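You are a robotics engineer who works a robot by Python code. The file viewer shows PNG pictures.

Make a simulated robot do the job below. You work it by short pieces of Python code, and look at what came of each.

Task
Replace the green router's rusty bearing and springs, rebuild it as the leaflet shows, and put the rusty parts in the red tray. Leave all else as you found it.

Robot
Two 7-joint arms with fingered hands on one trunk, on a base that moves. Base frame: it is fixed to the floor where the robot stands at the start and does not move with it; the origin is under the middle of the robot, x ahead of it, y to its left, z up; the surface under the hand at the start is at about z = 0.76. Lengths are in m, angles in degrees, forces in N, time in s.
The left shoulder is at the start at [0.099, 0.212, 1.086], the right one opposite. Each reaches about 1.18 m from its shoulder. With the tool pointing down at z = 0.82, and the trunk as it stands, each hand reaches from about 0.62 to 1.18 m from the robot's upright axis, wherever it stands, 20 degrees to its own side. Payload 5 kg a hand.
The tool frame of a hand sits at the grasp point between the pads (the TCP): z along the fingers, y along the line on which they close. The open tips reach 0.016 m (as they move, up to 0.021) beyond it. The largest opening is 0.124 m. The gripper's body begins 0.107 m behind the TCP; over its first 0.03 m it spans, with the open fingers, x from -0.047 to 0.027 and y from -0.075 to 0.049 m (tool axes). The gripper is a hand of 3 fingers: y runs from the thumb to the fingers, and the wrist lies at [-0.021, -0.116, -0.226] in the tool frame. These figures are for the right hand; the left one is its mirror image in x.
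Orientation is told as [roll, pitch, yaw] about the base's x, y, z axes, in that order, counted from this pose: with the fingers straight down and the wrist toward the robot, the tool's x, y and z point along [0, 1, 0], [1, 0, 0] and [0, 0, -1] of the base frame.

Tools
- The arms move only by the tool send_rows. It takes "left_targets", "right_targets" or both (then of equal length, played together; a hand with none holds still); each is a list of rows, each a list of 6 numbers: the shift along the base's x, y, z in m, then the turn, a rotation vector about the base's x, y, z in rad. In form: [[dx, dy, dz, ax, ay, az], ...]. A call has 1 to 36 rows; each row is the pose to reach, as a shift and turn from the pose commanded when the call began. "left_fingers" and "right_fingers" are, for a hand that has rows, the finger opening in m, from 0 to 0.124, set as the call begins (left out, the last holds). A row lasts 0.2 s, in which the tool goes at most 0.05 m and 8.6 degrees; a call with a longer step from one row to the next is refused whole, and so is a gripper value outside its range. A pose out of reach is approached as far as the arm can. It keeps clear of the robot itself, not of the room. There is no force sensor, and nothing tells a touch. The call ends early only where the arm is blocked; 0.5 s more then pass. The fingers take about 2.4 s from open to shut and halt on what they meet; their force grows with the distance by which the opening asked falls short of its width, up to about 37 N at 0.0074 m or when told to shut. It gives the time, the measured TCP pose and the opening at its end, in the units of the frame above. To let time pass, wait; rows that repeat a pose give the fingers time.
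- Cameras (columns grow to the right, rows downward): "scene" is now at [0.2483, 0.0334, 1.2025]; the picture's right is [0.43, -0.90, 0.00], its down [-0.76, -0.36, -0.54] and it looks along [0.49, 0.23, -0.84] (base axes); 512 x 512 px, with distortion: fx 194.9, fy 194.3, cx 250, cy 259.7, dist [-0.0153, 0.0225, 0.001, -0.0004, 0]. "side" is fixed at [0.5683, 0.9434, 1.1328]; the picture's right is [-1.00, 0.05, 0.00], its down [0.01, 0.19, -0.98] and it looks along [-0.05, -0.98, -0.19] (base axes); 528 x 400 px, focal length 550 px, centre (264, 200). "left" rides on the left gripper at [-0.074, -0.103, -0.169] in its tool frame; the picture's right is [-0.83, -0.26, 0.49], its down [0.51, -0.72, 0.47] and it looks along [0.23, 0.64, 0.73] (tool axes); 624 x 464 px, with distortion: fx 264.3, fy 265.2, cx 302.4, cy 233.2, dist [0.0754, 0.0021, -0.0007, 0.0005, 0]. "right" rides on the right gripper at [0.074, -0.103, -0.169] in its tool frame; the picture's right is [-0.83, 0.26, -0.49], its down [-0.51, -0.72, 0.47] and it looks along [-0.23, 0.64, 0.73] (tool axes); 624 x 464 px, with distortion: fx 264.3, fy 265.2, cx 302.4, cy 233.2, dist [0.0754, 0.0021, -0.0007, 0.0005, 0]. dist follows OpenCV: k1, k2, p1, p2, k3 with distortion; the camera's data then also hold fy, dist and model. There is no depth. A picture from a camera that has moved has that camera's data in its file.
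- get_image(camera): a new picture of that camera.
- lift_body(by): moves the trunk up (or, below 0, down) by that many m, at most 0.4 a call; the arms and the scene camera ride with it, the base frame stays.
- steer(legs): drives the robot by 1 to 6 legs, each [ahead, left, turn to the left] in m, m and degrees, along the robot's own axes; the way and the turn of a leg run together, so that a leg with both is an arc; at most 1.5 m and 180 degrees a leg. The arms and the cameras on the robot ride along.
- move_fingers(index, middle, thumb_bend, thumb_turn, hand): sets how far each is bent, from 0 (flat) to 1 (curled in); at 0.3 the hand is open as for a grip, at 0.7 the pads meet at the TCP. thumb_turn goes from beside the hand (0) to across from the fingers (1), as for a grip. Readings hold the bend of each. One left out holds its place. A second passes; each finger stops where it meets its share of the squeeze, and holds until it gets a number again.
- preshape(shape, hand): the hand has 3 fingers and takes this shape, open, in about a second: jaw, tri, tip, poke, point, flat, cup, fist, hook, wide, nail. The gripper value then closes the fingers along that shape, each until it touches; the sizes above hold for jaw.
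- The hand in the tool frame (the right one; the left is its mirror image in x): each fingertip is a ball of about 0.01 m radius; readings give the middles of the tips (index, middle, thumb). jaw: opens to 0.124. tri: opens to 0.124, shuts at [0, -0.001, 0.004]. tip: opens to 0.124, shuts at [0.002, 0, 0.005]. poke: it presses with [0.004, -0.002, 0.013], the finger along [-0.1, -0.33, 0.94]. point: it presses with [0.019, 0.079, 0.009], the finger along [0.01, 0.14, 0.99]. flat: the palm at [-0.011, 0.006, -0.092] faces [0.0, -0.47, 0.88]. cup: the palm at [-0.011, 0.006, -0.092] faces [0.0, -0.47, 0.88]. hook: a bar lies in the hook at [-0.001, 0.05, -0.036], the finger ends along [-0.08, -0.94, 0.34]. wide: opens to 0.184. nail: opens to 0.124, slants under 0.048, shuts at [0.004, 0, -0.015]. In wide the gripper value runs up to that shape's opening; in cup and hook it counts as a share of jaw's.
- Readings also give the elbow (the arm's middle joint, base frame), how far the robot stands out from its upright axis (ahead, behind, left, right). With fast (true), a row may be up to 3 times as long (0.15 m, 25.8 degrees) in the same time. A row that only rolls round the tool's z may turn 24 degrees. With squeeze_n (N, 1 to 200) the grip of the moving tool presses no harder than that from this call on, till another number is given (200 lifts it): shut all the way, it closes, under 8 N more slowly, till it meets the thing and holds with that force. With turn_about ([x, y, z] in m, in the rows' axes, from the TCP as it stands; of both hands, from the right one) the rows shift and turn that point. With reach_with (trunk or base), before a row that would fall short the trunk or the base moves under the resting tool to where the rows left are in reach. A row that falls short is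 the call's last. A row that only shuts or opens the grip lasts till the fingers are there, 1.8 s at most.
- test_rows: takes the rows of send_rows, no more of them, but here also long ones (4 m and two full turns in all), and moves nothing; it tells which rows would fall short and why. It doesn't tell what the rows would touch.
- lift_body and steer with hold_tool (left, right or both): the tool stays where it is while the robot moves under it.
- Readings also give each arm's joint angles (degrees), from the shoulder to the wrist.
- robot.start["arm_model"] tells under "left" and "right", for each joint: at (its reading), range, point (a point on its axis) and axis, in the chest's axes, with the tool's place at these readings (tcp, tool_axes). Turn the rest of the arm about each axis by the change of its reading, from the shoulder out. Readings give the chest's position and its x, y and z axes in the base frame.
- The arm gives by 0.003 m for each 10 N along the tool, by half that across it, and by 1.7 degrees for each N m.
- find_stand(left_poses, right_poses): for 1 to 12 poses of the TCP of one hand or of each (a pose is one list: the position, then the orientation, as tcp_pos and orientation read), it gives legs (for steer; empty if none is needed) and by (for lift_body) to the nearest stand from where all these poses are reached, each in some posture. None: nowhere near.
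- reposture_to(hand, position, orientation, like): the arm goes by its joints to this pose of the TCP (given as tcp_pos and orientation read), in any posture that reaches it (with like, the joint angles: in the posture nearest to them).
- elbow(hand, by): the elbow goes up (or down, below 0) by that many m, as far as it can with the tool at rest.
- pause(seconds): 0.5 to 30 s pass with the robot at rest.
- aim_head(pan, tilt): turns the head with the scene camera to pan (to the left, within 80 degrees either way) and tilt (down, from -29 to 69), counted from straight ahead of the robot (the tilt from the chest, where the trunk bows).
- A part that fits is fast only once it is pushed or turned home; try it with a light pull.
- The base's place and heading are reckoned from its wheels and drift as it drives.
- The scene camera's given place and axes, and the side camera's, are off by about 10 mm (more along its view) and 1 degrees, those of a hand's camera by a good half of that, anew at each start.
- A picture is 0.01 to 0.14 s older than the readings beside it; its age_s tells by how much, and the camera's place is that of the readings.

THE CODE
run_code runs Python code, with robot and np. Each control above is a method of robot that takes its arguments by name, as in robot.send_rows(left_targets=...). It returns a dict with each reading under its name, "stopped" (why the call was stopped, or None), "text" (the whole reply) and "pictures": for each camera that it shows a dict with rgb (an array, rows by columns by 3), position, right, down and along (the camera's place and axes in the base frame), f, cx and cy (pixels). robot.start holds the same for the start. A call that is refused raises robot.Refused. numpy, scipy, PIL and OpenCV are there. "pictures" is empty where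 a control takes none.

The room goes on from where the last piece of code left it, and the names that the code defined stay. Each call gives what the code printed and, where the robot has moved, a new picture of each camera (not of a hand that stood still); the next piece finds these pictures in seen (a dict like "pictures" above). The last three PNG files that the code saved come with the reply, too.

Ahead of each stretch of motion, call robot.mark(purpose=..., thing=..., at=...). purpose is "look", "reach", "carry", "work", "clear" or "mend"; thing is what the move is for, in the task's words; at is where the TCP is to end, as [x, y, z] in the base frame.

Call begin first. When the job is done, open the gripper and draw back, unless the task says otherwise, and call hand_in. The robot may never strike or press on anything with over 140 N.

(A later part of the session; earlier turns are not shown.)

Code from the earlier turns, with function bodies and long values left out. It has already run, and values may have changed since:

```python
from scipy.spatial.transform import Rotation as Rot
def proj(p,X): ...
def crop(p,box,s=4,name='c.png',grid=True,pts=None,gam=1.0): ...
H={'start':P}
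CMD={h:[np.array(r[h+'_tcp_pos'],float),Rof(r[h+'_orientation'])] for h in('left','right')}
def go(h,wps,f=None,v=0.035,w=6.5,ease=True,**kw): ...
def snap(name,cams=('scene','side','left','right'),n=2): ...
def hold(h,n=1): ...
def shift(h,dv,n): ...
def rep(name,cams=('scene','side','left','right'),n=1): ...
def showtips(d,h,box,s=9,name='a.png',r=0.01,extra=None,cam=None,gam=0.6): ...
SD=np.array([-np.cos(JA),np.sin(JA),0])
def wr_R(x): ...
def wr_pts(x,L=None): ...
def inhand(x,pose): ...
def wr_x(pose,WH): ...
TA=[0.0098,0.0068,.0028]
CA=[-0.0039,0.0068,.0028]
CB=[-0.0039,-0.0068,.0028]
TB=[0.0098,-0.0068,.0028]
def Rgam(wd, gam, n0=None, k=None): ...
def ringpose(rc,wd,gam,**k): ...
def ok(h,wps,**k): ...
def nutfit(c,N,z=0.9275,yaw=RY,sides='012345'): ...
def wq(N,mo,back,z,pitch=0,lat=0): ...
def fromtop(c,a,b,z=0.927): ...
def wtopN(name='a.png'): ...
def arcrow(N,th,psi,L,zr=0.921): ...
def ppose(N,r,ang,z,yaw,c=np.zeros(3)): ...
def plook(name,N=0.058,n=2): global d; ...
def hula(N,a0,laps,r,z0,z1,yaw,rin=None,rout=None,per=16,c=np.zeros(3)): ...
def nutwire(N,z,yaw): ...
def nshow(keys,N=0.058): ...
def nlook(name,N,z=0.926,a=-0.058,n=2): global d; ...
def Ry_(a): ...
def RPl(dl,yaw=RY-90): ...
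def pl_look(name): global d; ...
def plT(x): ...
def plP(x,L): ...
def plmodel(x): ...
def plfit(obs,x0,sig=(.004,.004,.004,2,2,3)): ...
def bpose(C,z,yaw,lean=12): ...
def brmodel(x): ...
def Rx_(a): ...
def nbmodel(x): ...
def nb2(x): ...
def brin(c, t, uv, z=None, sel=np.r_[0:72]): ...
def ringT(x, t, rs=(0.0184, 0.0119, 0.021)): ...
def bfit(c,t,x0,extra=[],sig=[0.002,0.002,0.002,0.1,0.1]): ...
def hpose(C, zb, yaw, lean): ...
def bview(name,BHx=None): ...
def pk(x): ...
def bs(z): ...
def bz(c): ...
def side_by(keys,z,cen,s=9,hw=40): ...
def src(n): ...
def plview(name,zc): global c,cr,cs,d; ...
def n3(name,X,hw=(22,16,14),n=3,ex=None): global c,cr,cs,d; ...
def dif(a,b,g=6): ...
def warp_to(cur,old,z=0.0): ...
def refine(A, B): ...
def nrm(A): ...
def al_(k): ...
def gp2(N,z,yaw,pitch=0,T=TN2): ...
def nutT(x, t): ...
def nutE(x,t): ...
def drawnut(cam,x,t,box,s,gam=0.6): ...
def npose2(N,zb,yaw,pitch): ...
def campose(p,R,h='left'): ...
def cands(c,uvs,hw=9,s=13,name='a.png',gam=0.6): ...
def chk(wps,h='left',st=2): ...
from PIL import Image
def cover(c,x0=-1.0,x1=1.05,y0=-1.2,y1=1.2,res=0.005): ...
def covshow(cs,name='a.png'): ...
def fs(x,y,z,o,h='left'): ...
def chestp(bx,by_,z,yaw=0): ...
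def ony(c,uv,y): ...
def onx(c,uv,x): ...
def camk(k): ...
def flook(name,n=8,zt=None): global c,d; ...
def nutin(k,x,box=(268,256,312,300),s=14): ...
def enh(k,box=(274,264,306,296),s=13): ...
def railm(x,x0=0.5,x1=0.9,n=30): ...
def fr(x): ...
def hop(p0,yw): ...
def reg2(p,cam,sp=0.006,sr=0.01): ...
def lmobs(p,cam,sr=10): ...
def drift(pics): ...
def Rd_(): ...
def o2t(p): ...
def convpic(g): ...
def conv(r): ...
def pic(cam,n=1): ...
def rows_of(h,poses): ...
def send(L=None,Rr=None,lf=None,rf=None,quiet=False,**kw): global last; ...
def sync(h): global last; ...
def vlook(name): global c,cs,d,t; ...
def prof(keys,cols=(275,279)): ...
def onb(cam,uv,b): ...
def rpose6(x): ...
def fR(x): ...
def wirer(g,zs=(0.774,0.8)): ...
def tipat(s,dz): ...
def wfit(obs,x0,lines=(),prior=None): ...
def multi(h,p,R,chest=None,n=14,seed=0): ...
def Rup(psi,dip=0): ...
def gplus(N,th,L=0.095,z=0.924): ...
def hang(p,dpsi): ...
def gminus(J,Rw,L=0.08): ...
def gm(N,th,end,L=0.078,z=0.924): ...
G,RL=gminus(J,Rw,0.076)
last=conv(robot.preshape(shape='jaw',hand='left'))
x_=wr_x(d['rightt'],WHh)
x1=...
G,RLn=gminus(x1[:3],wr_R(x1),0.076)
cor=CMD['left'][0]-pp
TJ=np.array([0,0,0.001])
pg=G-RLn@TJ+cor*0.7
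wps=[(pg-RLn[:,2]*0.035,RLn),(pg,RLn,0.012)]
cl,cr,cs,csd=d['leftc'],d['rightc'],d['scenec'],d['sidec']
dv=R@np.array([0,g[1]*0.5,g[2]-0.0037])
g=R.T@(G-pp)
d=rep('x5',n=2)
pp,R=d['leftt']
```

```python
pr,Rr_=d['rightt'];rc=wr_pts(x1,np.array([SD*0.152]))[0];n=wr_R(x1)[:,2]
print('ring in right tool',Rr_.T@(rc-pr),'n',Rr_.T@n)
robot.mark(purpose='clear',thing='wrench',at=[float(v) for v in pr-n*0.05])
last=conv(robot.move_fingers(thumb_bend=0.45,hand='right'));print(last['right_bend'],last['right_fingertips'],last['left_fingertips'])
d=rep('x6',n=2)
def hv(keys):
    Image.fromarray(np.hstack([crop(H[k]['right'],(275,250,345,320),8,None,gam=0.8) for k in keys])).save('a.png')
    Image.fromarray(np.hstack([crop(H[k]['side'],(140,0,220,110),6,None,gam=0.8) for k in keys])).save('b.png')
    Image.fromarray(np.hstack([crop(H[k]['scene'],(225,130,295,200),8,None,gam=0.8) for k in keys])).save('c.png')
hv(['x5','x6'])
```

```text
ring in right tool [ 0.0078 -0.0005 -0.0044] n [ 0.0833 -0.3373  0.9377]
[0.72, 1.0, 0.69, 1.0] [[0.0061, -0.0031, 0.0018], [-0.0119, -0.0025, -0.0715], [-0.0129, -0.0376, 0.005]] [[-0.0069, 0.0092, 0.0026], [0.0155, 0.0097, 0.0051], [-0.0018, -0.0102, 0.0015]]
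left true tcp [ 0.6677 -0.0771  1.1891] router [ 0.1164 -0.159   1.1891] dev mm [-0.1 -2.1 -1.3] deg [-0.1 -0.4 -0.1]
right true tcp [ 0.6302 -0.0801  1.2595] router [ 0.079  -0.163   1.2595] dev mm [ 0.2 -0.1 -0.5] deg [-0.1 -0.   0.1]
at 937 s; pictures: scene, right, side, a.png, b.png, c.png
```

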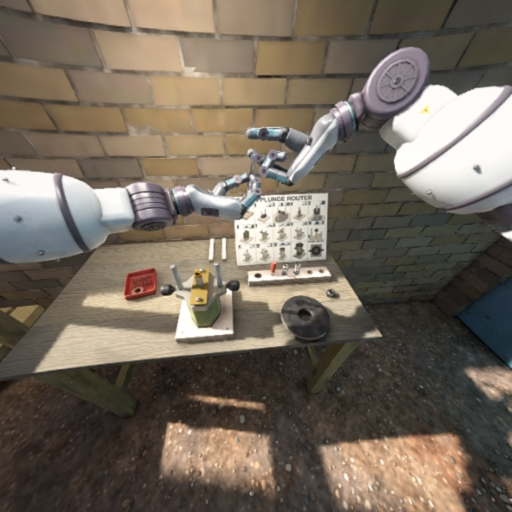

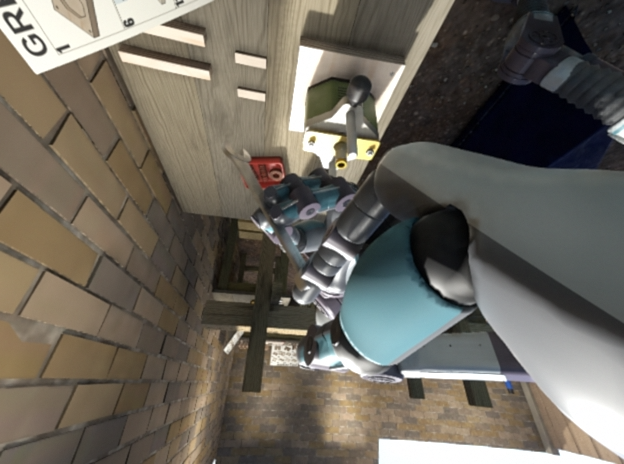

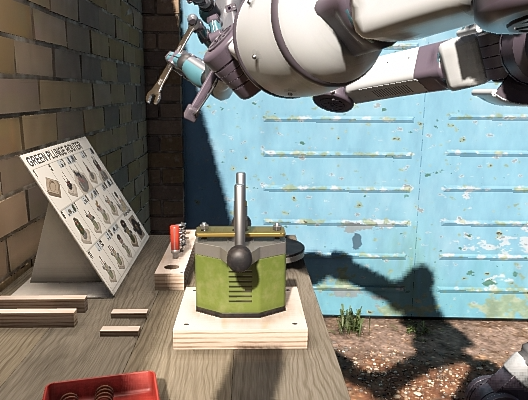

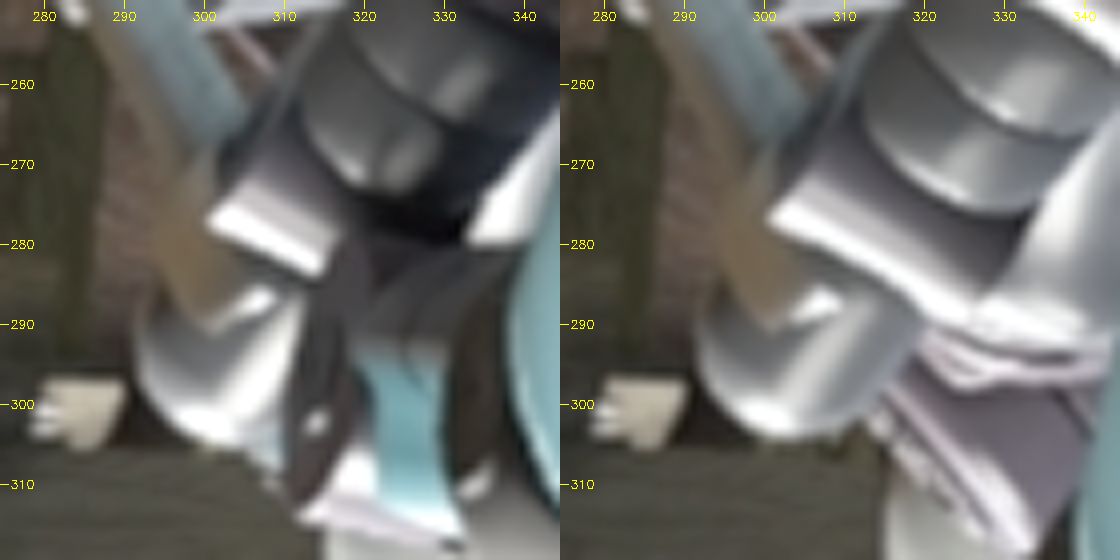

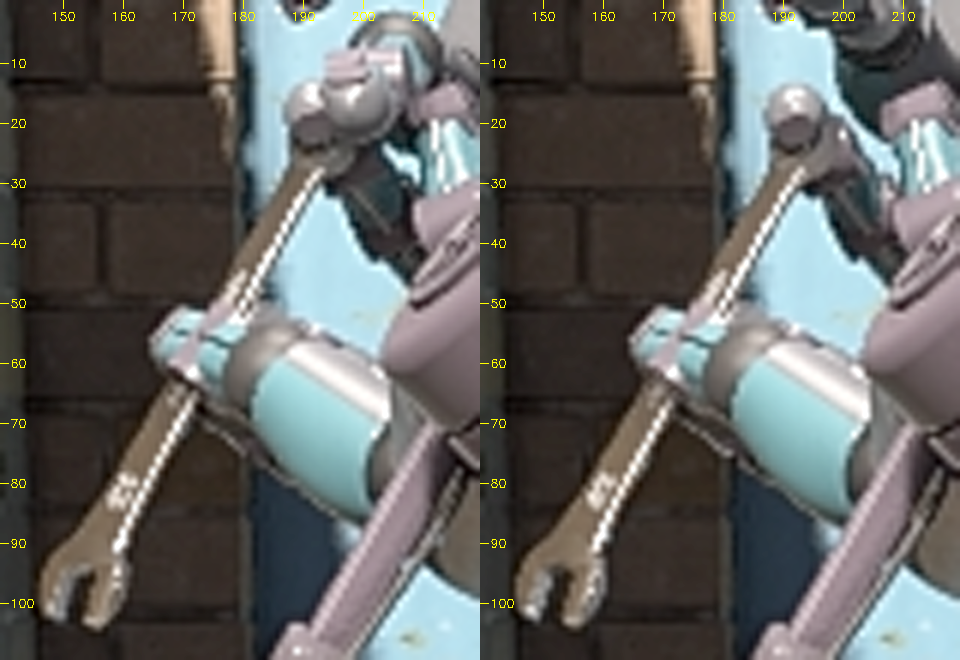

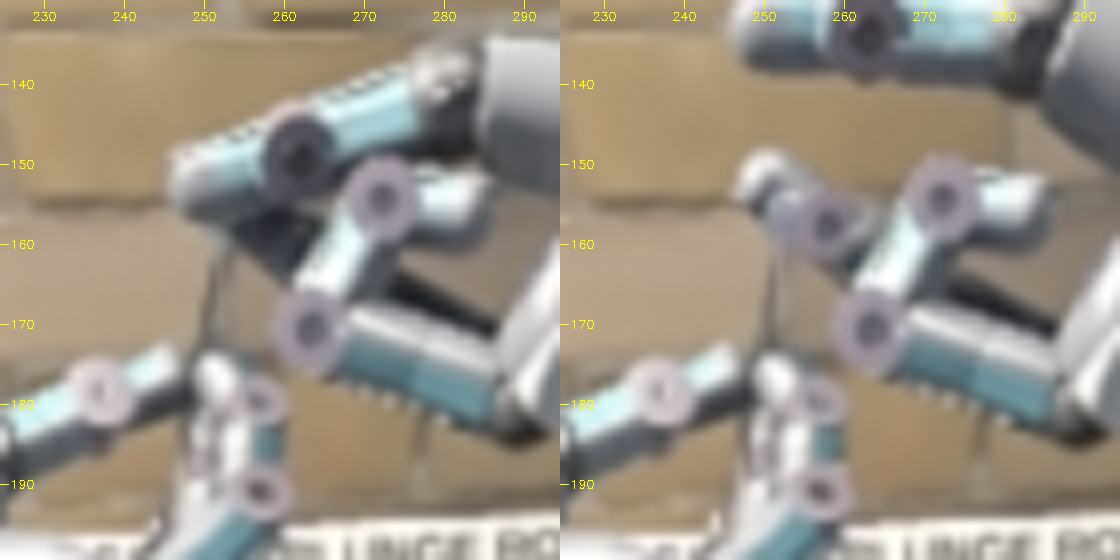

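```python
dw=Rr_@np.array([0.02,0.37,-0.93])
send(Rr=shift('right',dw*0.009,3))
d=rep('x7',n=1);print(last['left_fingertips'])
hv(['x6','x7'])
```

```text
t 937.5 stopped None
right [0.6266, -0.0854, 1.2568] [-103.4, 72.4, 144.98] w 0.0275 err mm [0.4 1.8 0.6] deg [-0.2  0.   0. ] 
   tips [[0.0061, -0.0031, 0.0018], [-0.0119, -0.0025, -0.0715], [-0.0143, -0.0407, 0.0045]] q [98.2, 55.2, -47.4, 110.1, -65.0, 65.5, -8.0]
left true tcp [ 0.6667 -0.0764  1.1889] router [ 0.1153 -0.1583  1.1889] dev mm [-1.1 -1.4 -1.5] deg [ 0.1 -0.5 -0.1]
right true tcp [ 0.6262 -0.0861  1.2561] router [ 0.0751 -0.1691  1.2561] dev mm [-0.   1.2 -0. ] deg [-0.2 -0.   0. ]
[[-0.0091, 0.0081, 0.0014], [0.0179, 0.0098, 0.005], [-0.0002, -0.0093, 0.0027]]
at 937 s; pictures: scene, right, side, a.png, b.png, c.png
```

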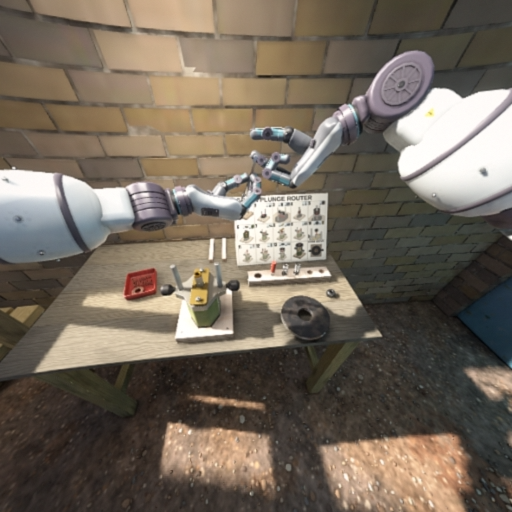

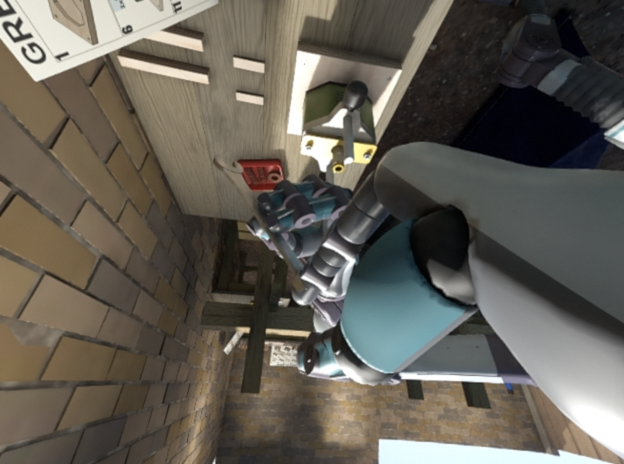

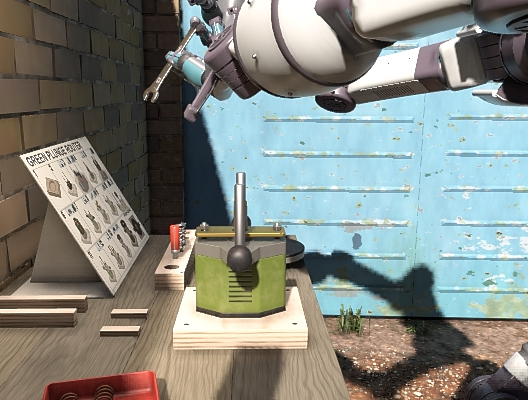

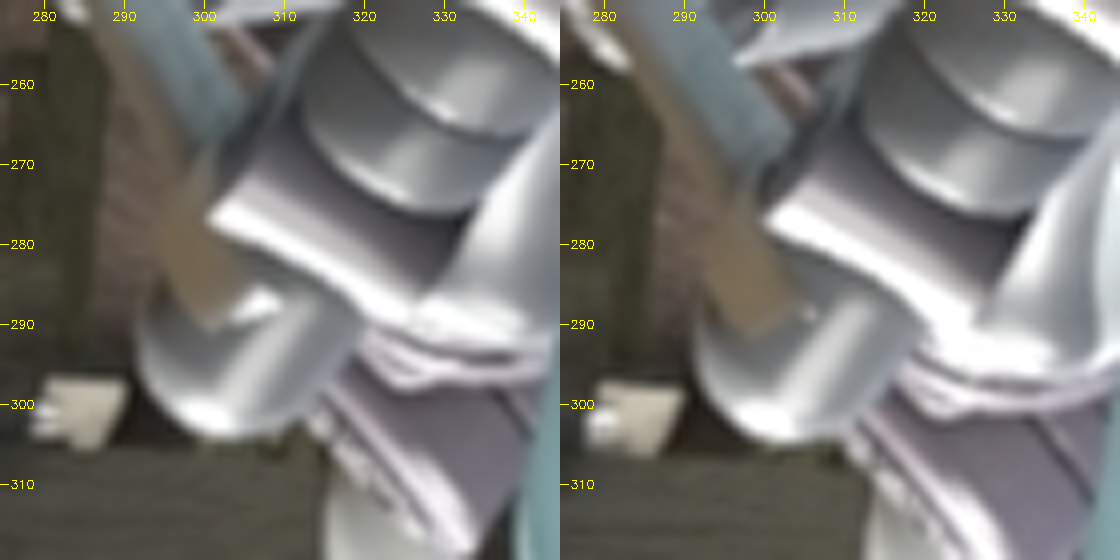

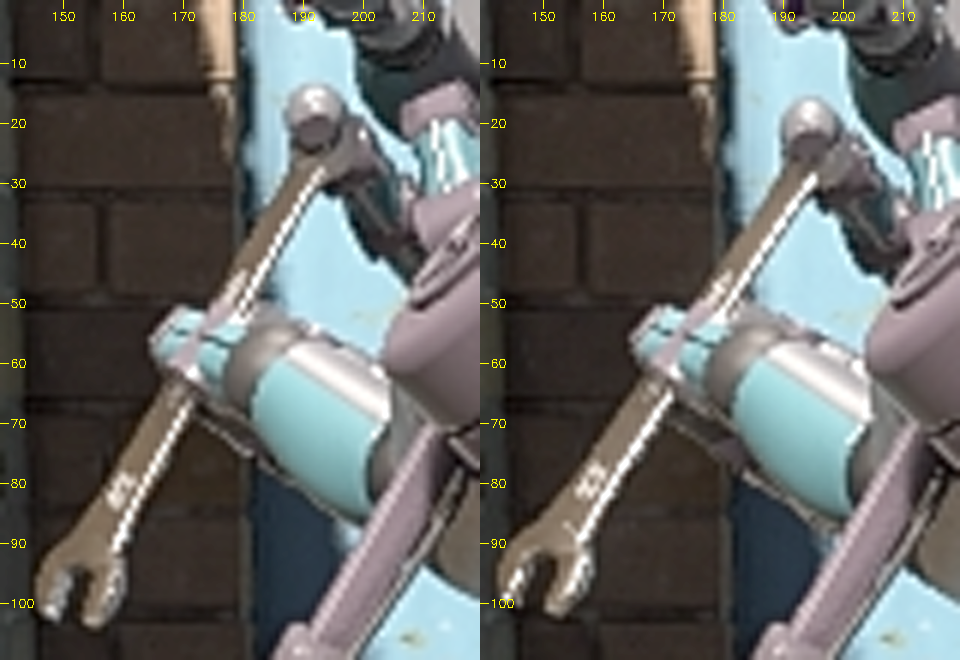

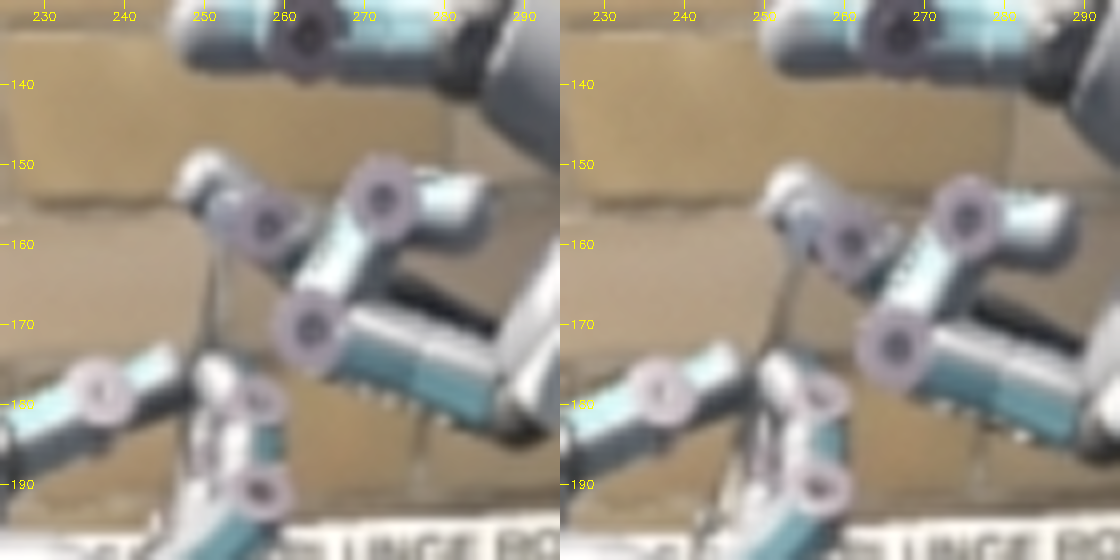

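```python
u=-wr_R(x1)@SD
robot.mark(purpose='mend',thing='wrench',at=[float(v) for v in CMD['right'][0]+u*0.004])
send(Rr=shift('right',u*0.0045,3))
d=rep('x8',n=1);print(last['left_fingertips'],last['left_tcp_pos'])
hv(['x7','x8'])
```

```text
t 938.5 stopped None
right [0.6279, -0.0871, 1.2542] [-103.4, 72.3, 145.08] w 0.0256 err mm [-0.4 -0.3  2. ] deg [-0.2  0.1  0.1] 
   tips [[0.0062, -0.0071, 0.0006], [-0.0119, -0.0025, -0.0715], [-0.0143, -0.0407, 0.0045]] q [97.9, 55.2, -47.4, 110.0, -65.1, 65.4, -8.3]
left true tcp [ 0.6673 -0.076   1.1882] router [ 0.1159 -0.1579  1.1882] dev mm [-0.4 -1.  -2.2] deg [ 0.2 -0.5 -0. ]
right true tcp [ 0.6275 -0.086   1.2533] router [ 0.0764 -0.169   1.2533] dev mm [-0.8  0.7  1.1] deg [-0.2  0.   0.1]
[[-0.0091, 0.0081, 0.0014], [0.0166, 0.0089, 0.0055], [0.0006, -0.011, 0.002]] [0.6665, -0.0768, 1.1894]
at 939 s; pictures: scene, right, side, a.png, b.png, c.png
```

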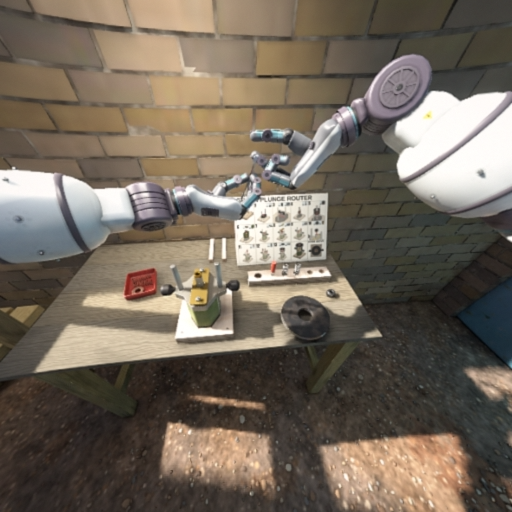

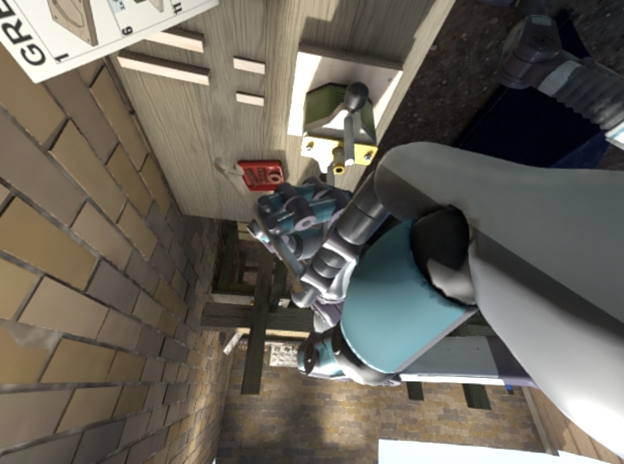

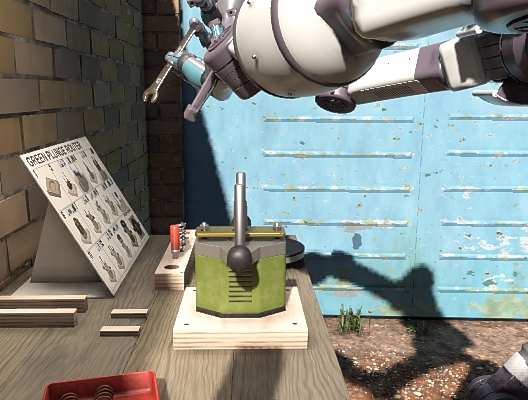

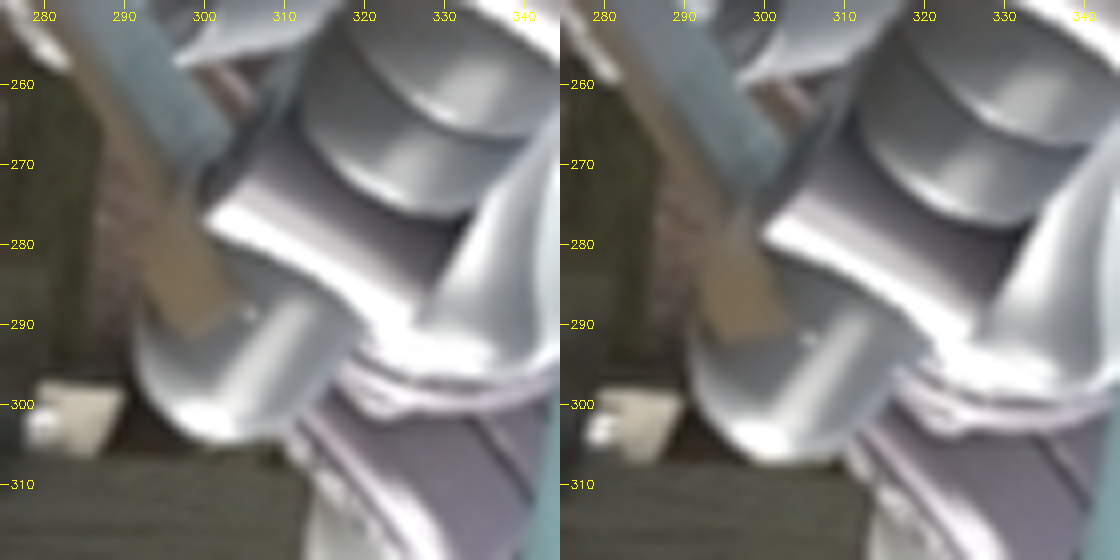

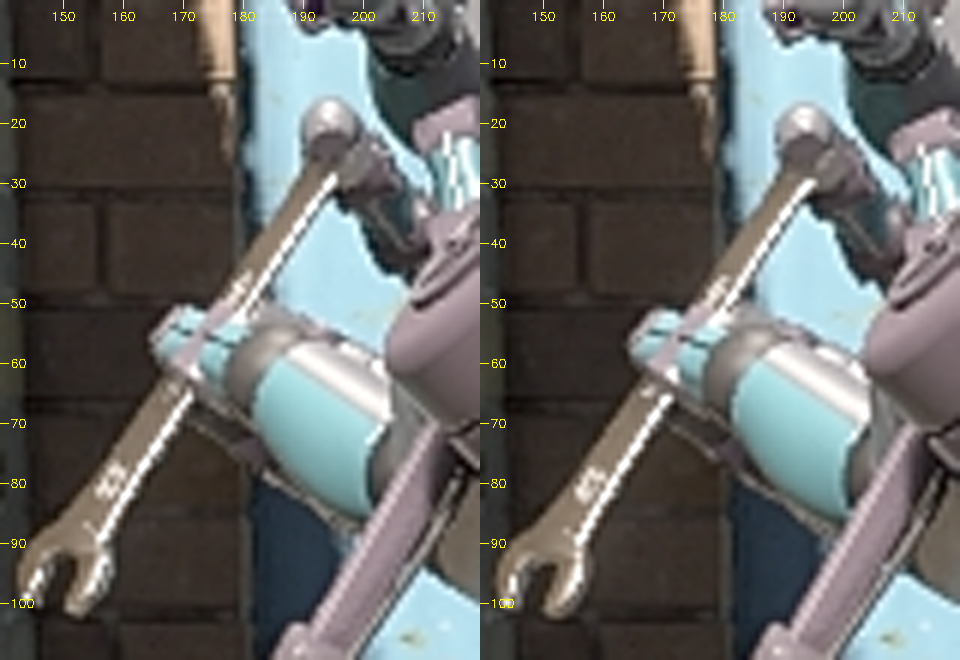

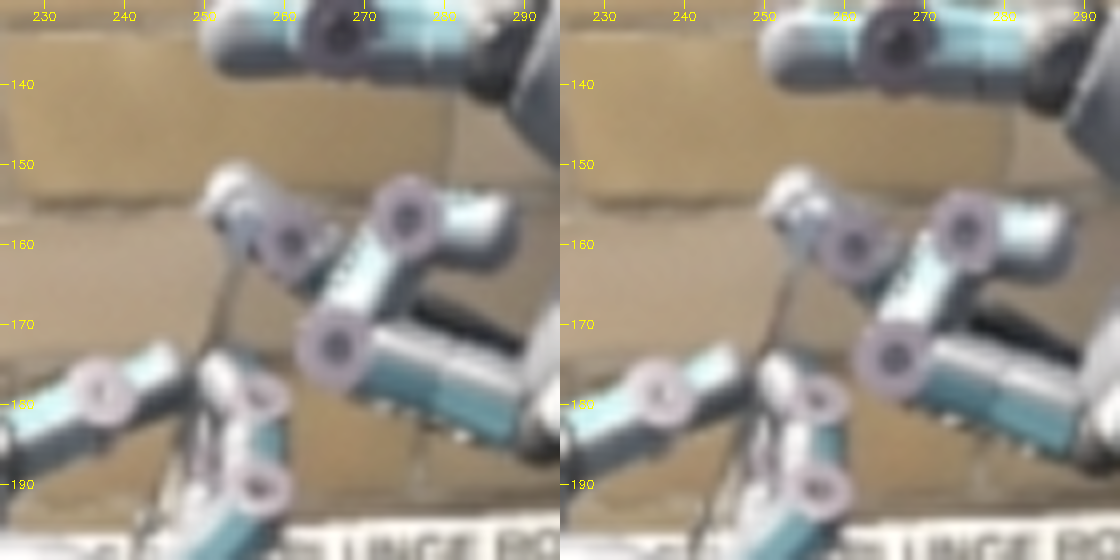

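```python
pr,Rr_=d['rightt'];pR0=CMD['right'][0]-u*0.004;RR1=CMD['right'][1].copy()
PIV=pr-u*0.004+Rr_@np.array([0.007,-0.007,-0.007]);ax=Rr_[:,0]
n=wr_R(x1)[:,2];print((Rot.from_rotvec(ax*np.radians(30)).as_matrix()@n)@Rr_)
pL0,RL0=CMD['left'][0].copy(),CMD['left'][1].copy()
def rotp(p,R,a): 
    Q=Rot.from_rotvec(ax*np.radians(a)).as_matrix();return PIV+Q@(p-PIV),Q@R
for a in(35,70):
    print(a,rotp(pL0,RL0,a)[0],ok('left',[rotp(pL0,RL0,b) for b in np.linspace(0,a,8)[1:]]),ok('right',[rotp(pR0,RR1,-b) for b in np.linspace(0,a,8)[1:]]))
chk([rotp(pL0,RL0,b) for b in np.linspace(0,70,8)[1:]])
chk([rotp(pR0,RR1,-b) for b in np.linspace(0,70,8)[1:]],'right')
```

```text
[ 0.0828 -0.7612  0.6432]
35 [ 0.686  -0.0518  1.2189] True True
70 [ 0.6993 -0.0505  1.2577] True True
[ 0.67 -0.07  1.2 ] 0.0 11 elbow [0.33 0.52 1.33] wrist [0.57 0.16 1.21]
[ 0.68 -0.06  1.21] 0.0 4 elbow [0.32 0.48 1.43] wrist [0.59 0.17 1.28]
[ 0.69 -0.05  1.23] 0.0019 0 elbow [0.31 0.45 1.48] wrist [0.61 0.16 1.35]
[ 0.7  -0.05  1.25] 0.016 0 elbow [0.31 0.45 1.48] wrist [0.62 0.14 1.41]
[ 0.7  -0.05  1.26] 0.0129 0 elbow [0.33 0.45 1.46] wrist [0.62 0.12 1.44]
[ 0.63 -0.09  1.25] 0.0 37 elbow [ 0.3  -0.57  1.18] wrist [ 0.57 -0.3   1.39]
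[ 0.62 -0.09  1.25] 0.0 24 elbow [ 0.33 -0.54  1.23] wrist [ 0.6  -0.26  1.44]
[ 0.62 -0.09  1.25] 0.0 13 elbow [ 0.36 -0.51  1.31] wrist [ 0.63 -0.21  1.48]
[ 0.62 -0.1   1.25] 0.0 5 elbow [ 0.36 -0.45  1.4 ] wrist [ 0.66 -0.14  1.5 ]
[ 0.62 -0.1   1.25] 0.0 3 elbow [ 0.36 -0.41  1.45] wrist [ 0.68 -0.11  1.5 ]
at 939 s; pictures: scene, side
```

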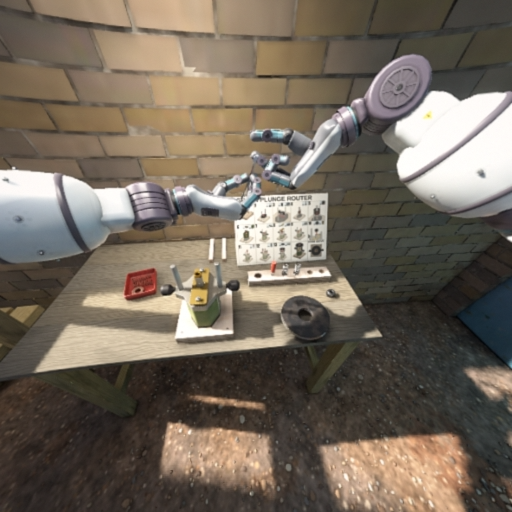

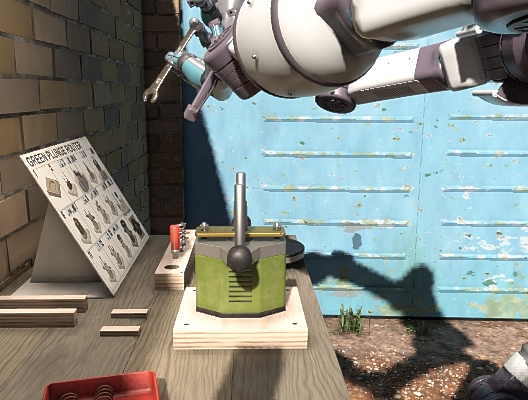

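```python
def tiltrows(a0,a1,n):
    L=[];Rr=[]
    for a in np.linspace(a0,a1,n+1)[1:]:
        L.append(rotp(pL0,RL0,a*0.62));Rr.append(rotp(pR0,RR1,-a*0.38))
    return L,Rr
L,Rr=tiltrows(0,35,8)
send(L=L,Rr=Rr)
d=rep('x9',n=1)
def hv(keys):
    Image.fromarray(np.hstack([crop(H[k]['right'],(275,250,345,320),8,None,gam=0.8) for k in keys])).save('a.png')
    Image.fromarray(np.hstack([crop(H[k]['left'],(260,200,420,320),5,None,gam=0.8) for k in keys])).save('b.png')
    Image.fromarray(np.hstack([crop(H[k]['scene'],(225,130,295,200),8,None,gam=0.8) for k in keys])).save('c.png')
hv(['x8','x9'])
```

```text
t 940.7 stopped None
left [0.6767, -0.0597, 1.2076] [102.4, 41.8, -133.52] w 0.0046 err mm [-2.6 -1.4  1.4] deg [ 0.5 -0.4 -0. ] 
   tips [[-0.0078, 0.0079, 0.0021], [0.0199, 0.0106, 0.005], [0.0016, -0.0101, 0.0025]] q [-29.9, 141.4, 51.8, 106.8, 30.8, 23.6, -59.3]
right [0.6229, -0.0856, 1.2536] [-65.3, 71.4, -174.42] w 0.0229 err mm [-2.5  3.1 -0.8] deg [ 0.7 -0.6  0.4] 
   tips [[0.0074, -0.0104, -0.0001], [-0.0119, -0.0025, -0.0715], [-0.0136, -0.0411, 0.0041]] q [105.5, 51.4, -51.0, 105.3, -65.4, 79.2, -6.4]
left true tcp [ 0.6789 -0.0603  1.2058] router [ 0.1271 -0.1419  1.2058] dev mm [-0.4 -1.9 -0.4] deg [ 0.4 -0.6 -0.1]
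right true tcp [ 0.6252 -0.0854  1.2552] router [ 0.0741 -0.1684  1.2552] dev mm [-0.1  3.4  0.9] deg [ 0.7 -0.5  0.3]
at 941 s; pictures: scene, right, left, side, a.png, b.png, c.png
```

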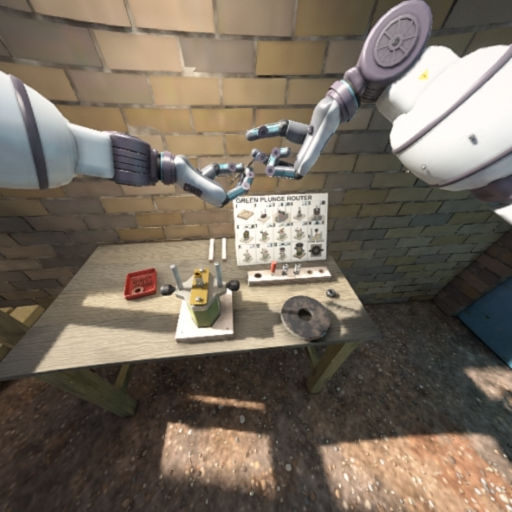

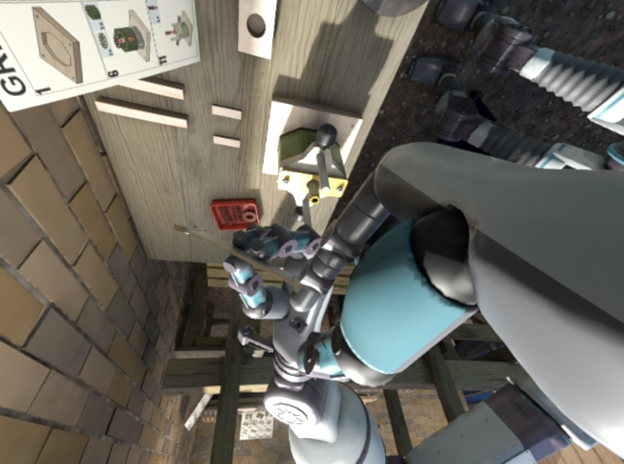

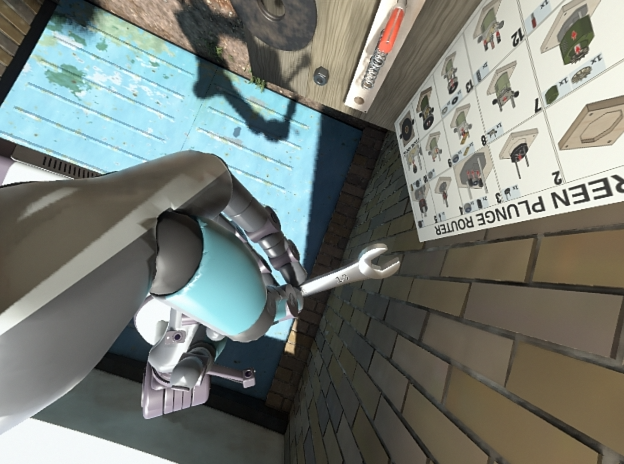

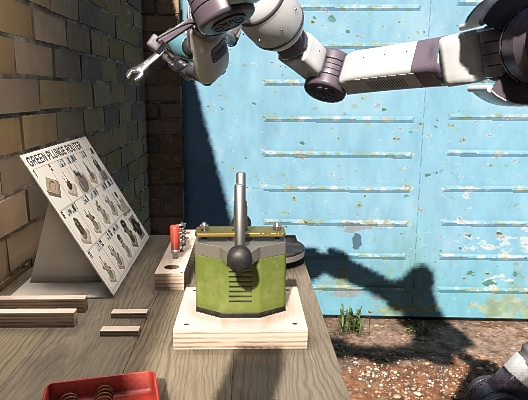

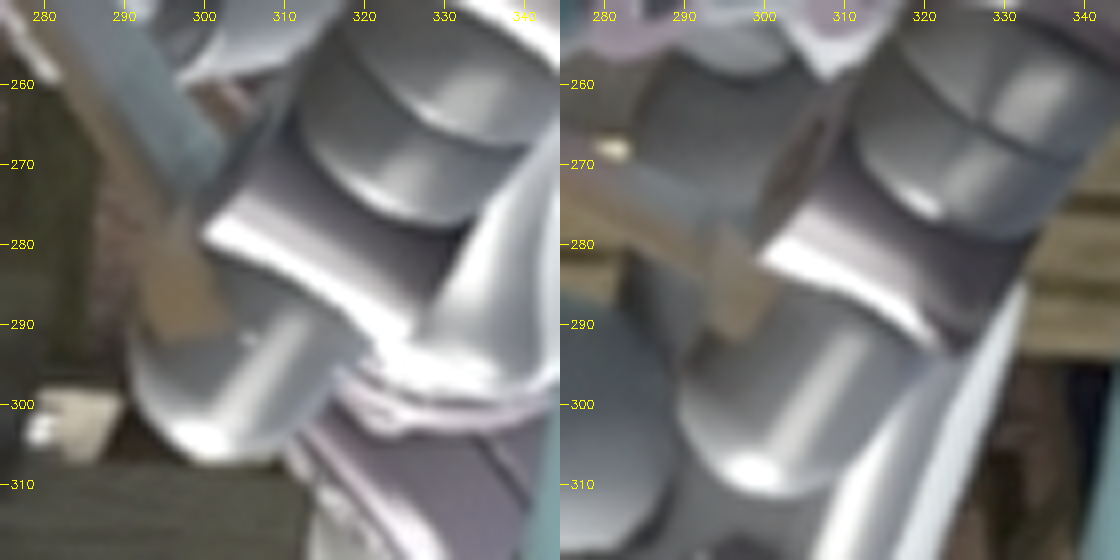

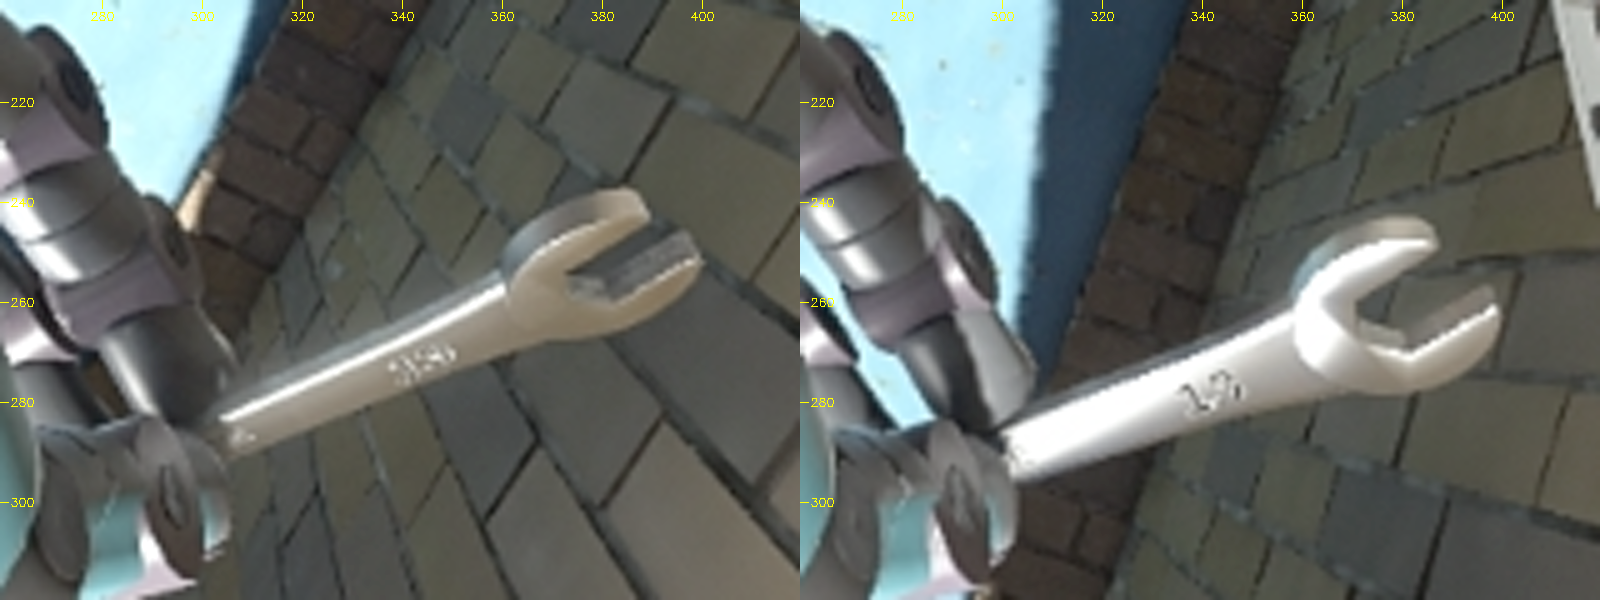

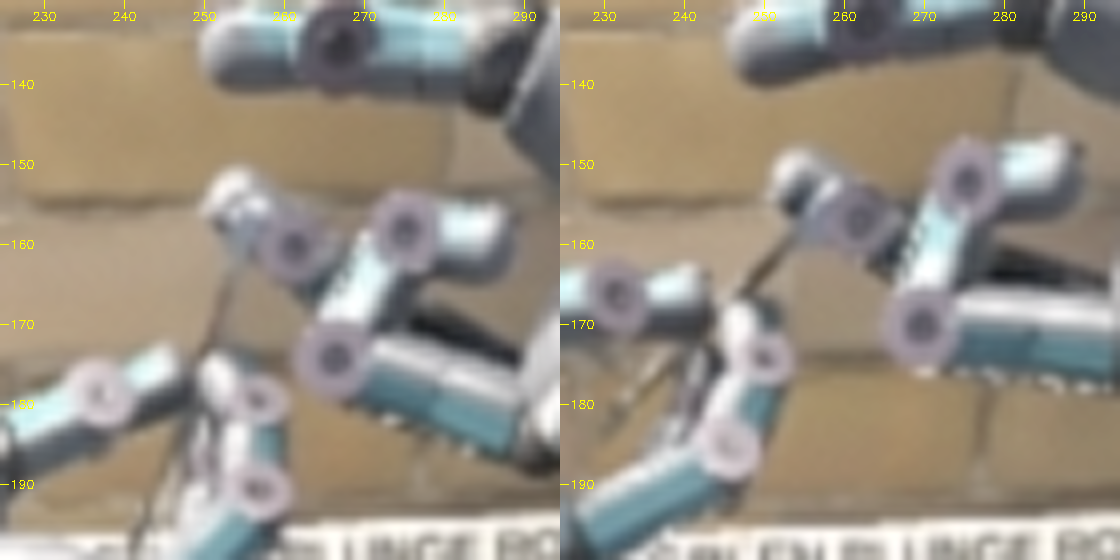

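```python
cl,cr,cs,csd=d['leftc'],d['rightc'],d['scenec'],d['sidec']
WHl=inhand(x1,H['x5']['leftt']);x_=wr_x(d['leftt'],WHl);print(x_)
x9=wfit([(cl,(387,248.5),TA,.5),(cl,(368.3,258.7),CA,.7),(cl,(381,271.7),CB,.7),(cl,(399,261.3),TB,.5),(cr,(301,284),SD*0.152,3),(cs,(256,156),SD*0.152,1)],x_,
  lines=[(cl,(305,290),SD*0.02,SD*0.1,.7),(cr,(280,272),SD*0.02,SD*0.1,1),(cr,(200,236),SD*0.02,SD*0.1,1.5),(cs,(250,163.5),SD*0.02,SD*0.1,.7),(cs,(229,179),SD*0.02,SD*0.1,1),(csd,(150,63),SD*0.02,SD*0.1,1)])
def inh(x,d):
    for h in('left','right'):
        pp,R=d[h+'t'];Rw=wr_R(x);print(h,'ring',(R.T@(wr_pts(x,np.array([SD*0.152]))[0]-pp)).round(4),'mid',(R.T@(wr_pts(x,np.array([SD*0.076]))[0]-pp)).round(4),'n',(R.T@Rw[:,2]).round(2),'u',(-R.T@Rw@SD).round(2))
inh(x9,d)
Image.fromarray(np.hstack([crop(cr,(160,205,340,325),5,None,gam=0.8,pts=proj(cr,wr_pts(x9))),crop(cl,(260,200,420,320),5,None,gam=0.8,pts=proj(cl,wr_pts(x9)))])).save('a.png')
Image.fromarray(np.hstack([crop(cs,(215,130,295,200),10,None,gam=0.8,pts=proj(cs,wr_pts(x9))[::2]),crop(csd,(115,20,195,90),10,None,gam=0.8,pts=proj(csd,wr_pts(x9))[::2])])).save('b.png')
d3=snap('x9b',('scene',),n=6);crop(d3['scene'],(242,142,276,172),30,'c.png',gam=0.7);
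```

```text
[  0.7279  -0.0382   1.1514  44.434   46.9194 -13.4854]
[  0.7334  -0.0284   1.1651  49.6725  37.1329 -39.2604] [-2.3 -0.2  1.9  1.2  2.3  0.2  0.2 -0.1  1.8  0.3  2.  -0.7 -2.6 -0.7 -0.4  1.2 -1.6  1.8]
left ring [0.0767 0.0088 0.0075] mid [ 0.0019 -0.0046  0.0046] n [ 0.17 -0.86 -0.49] u [-0.98 -0.18 -0.04]
right ring [ 0.0094 -0.0036 -0.0076] mid [0.0568 0.0229 0.0457] n [-0.41 -0.62  0.67] u [0.62 0.35 0.7 ]
at 941 s; pictures: a.png, b.png, c.png
```

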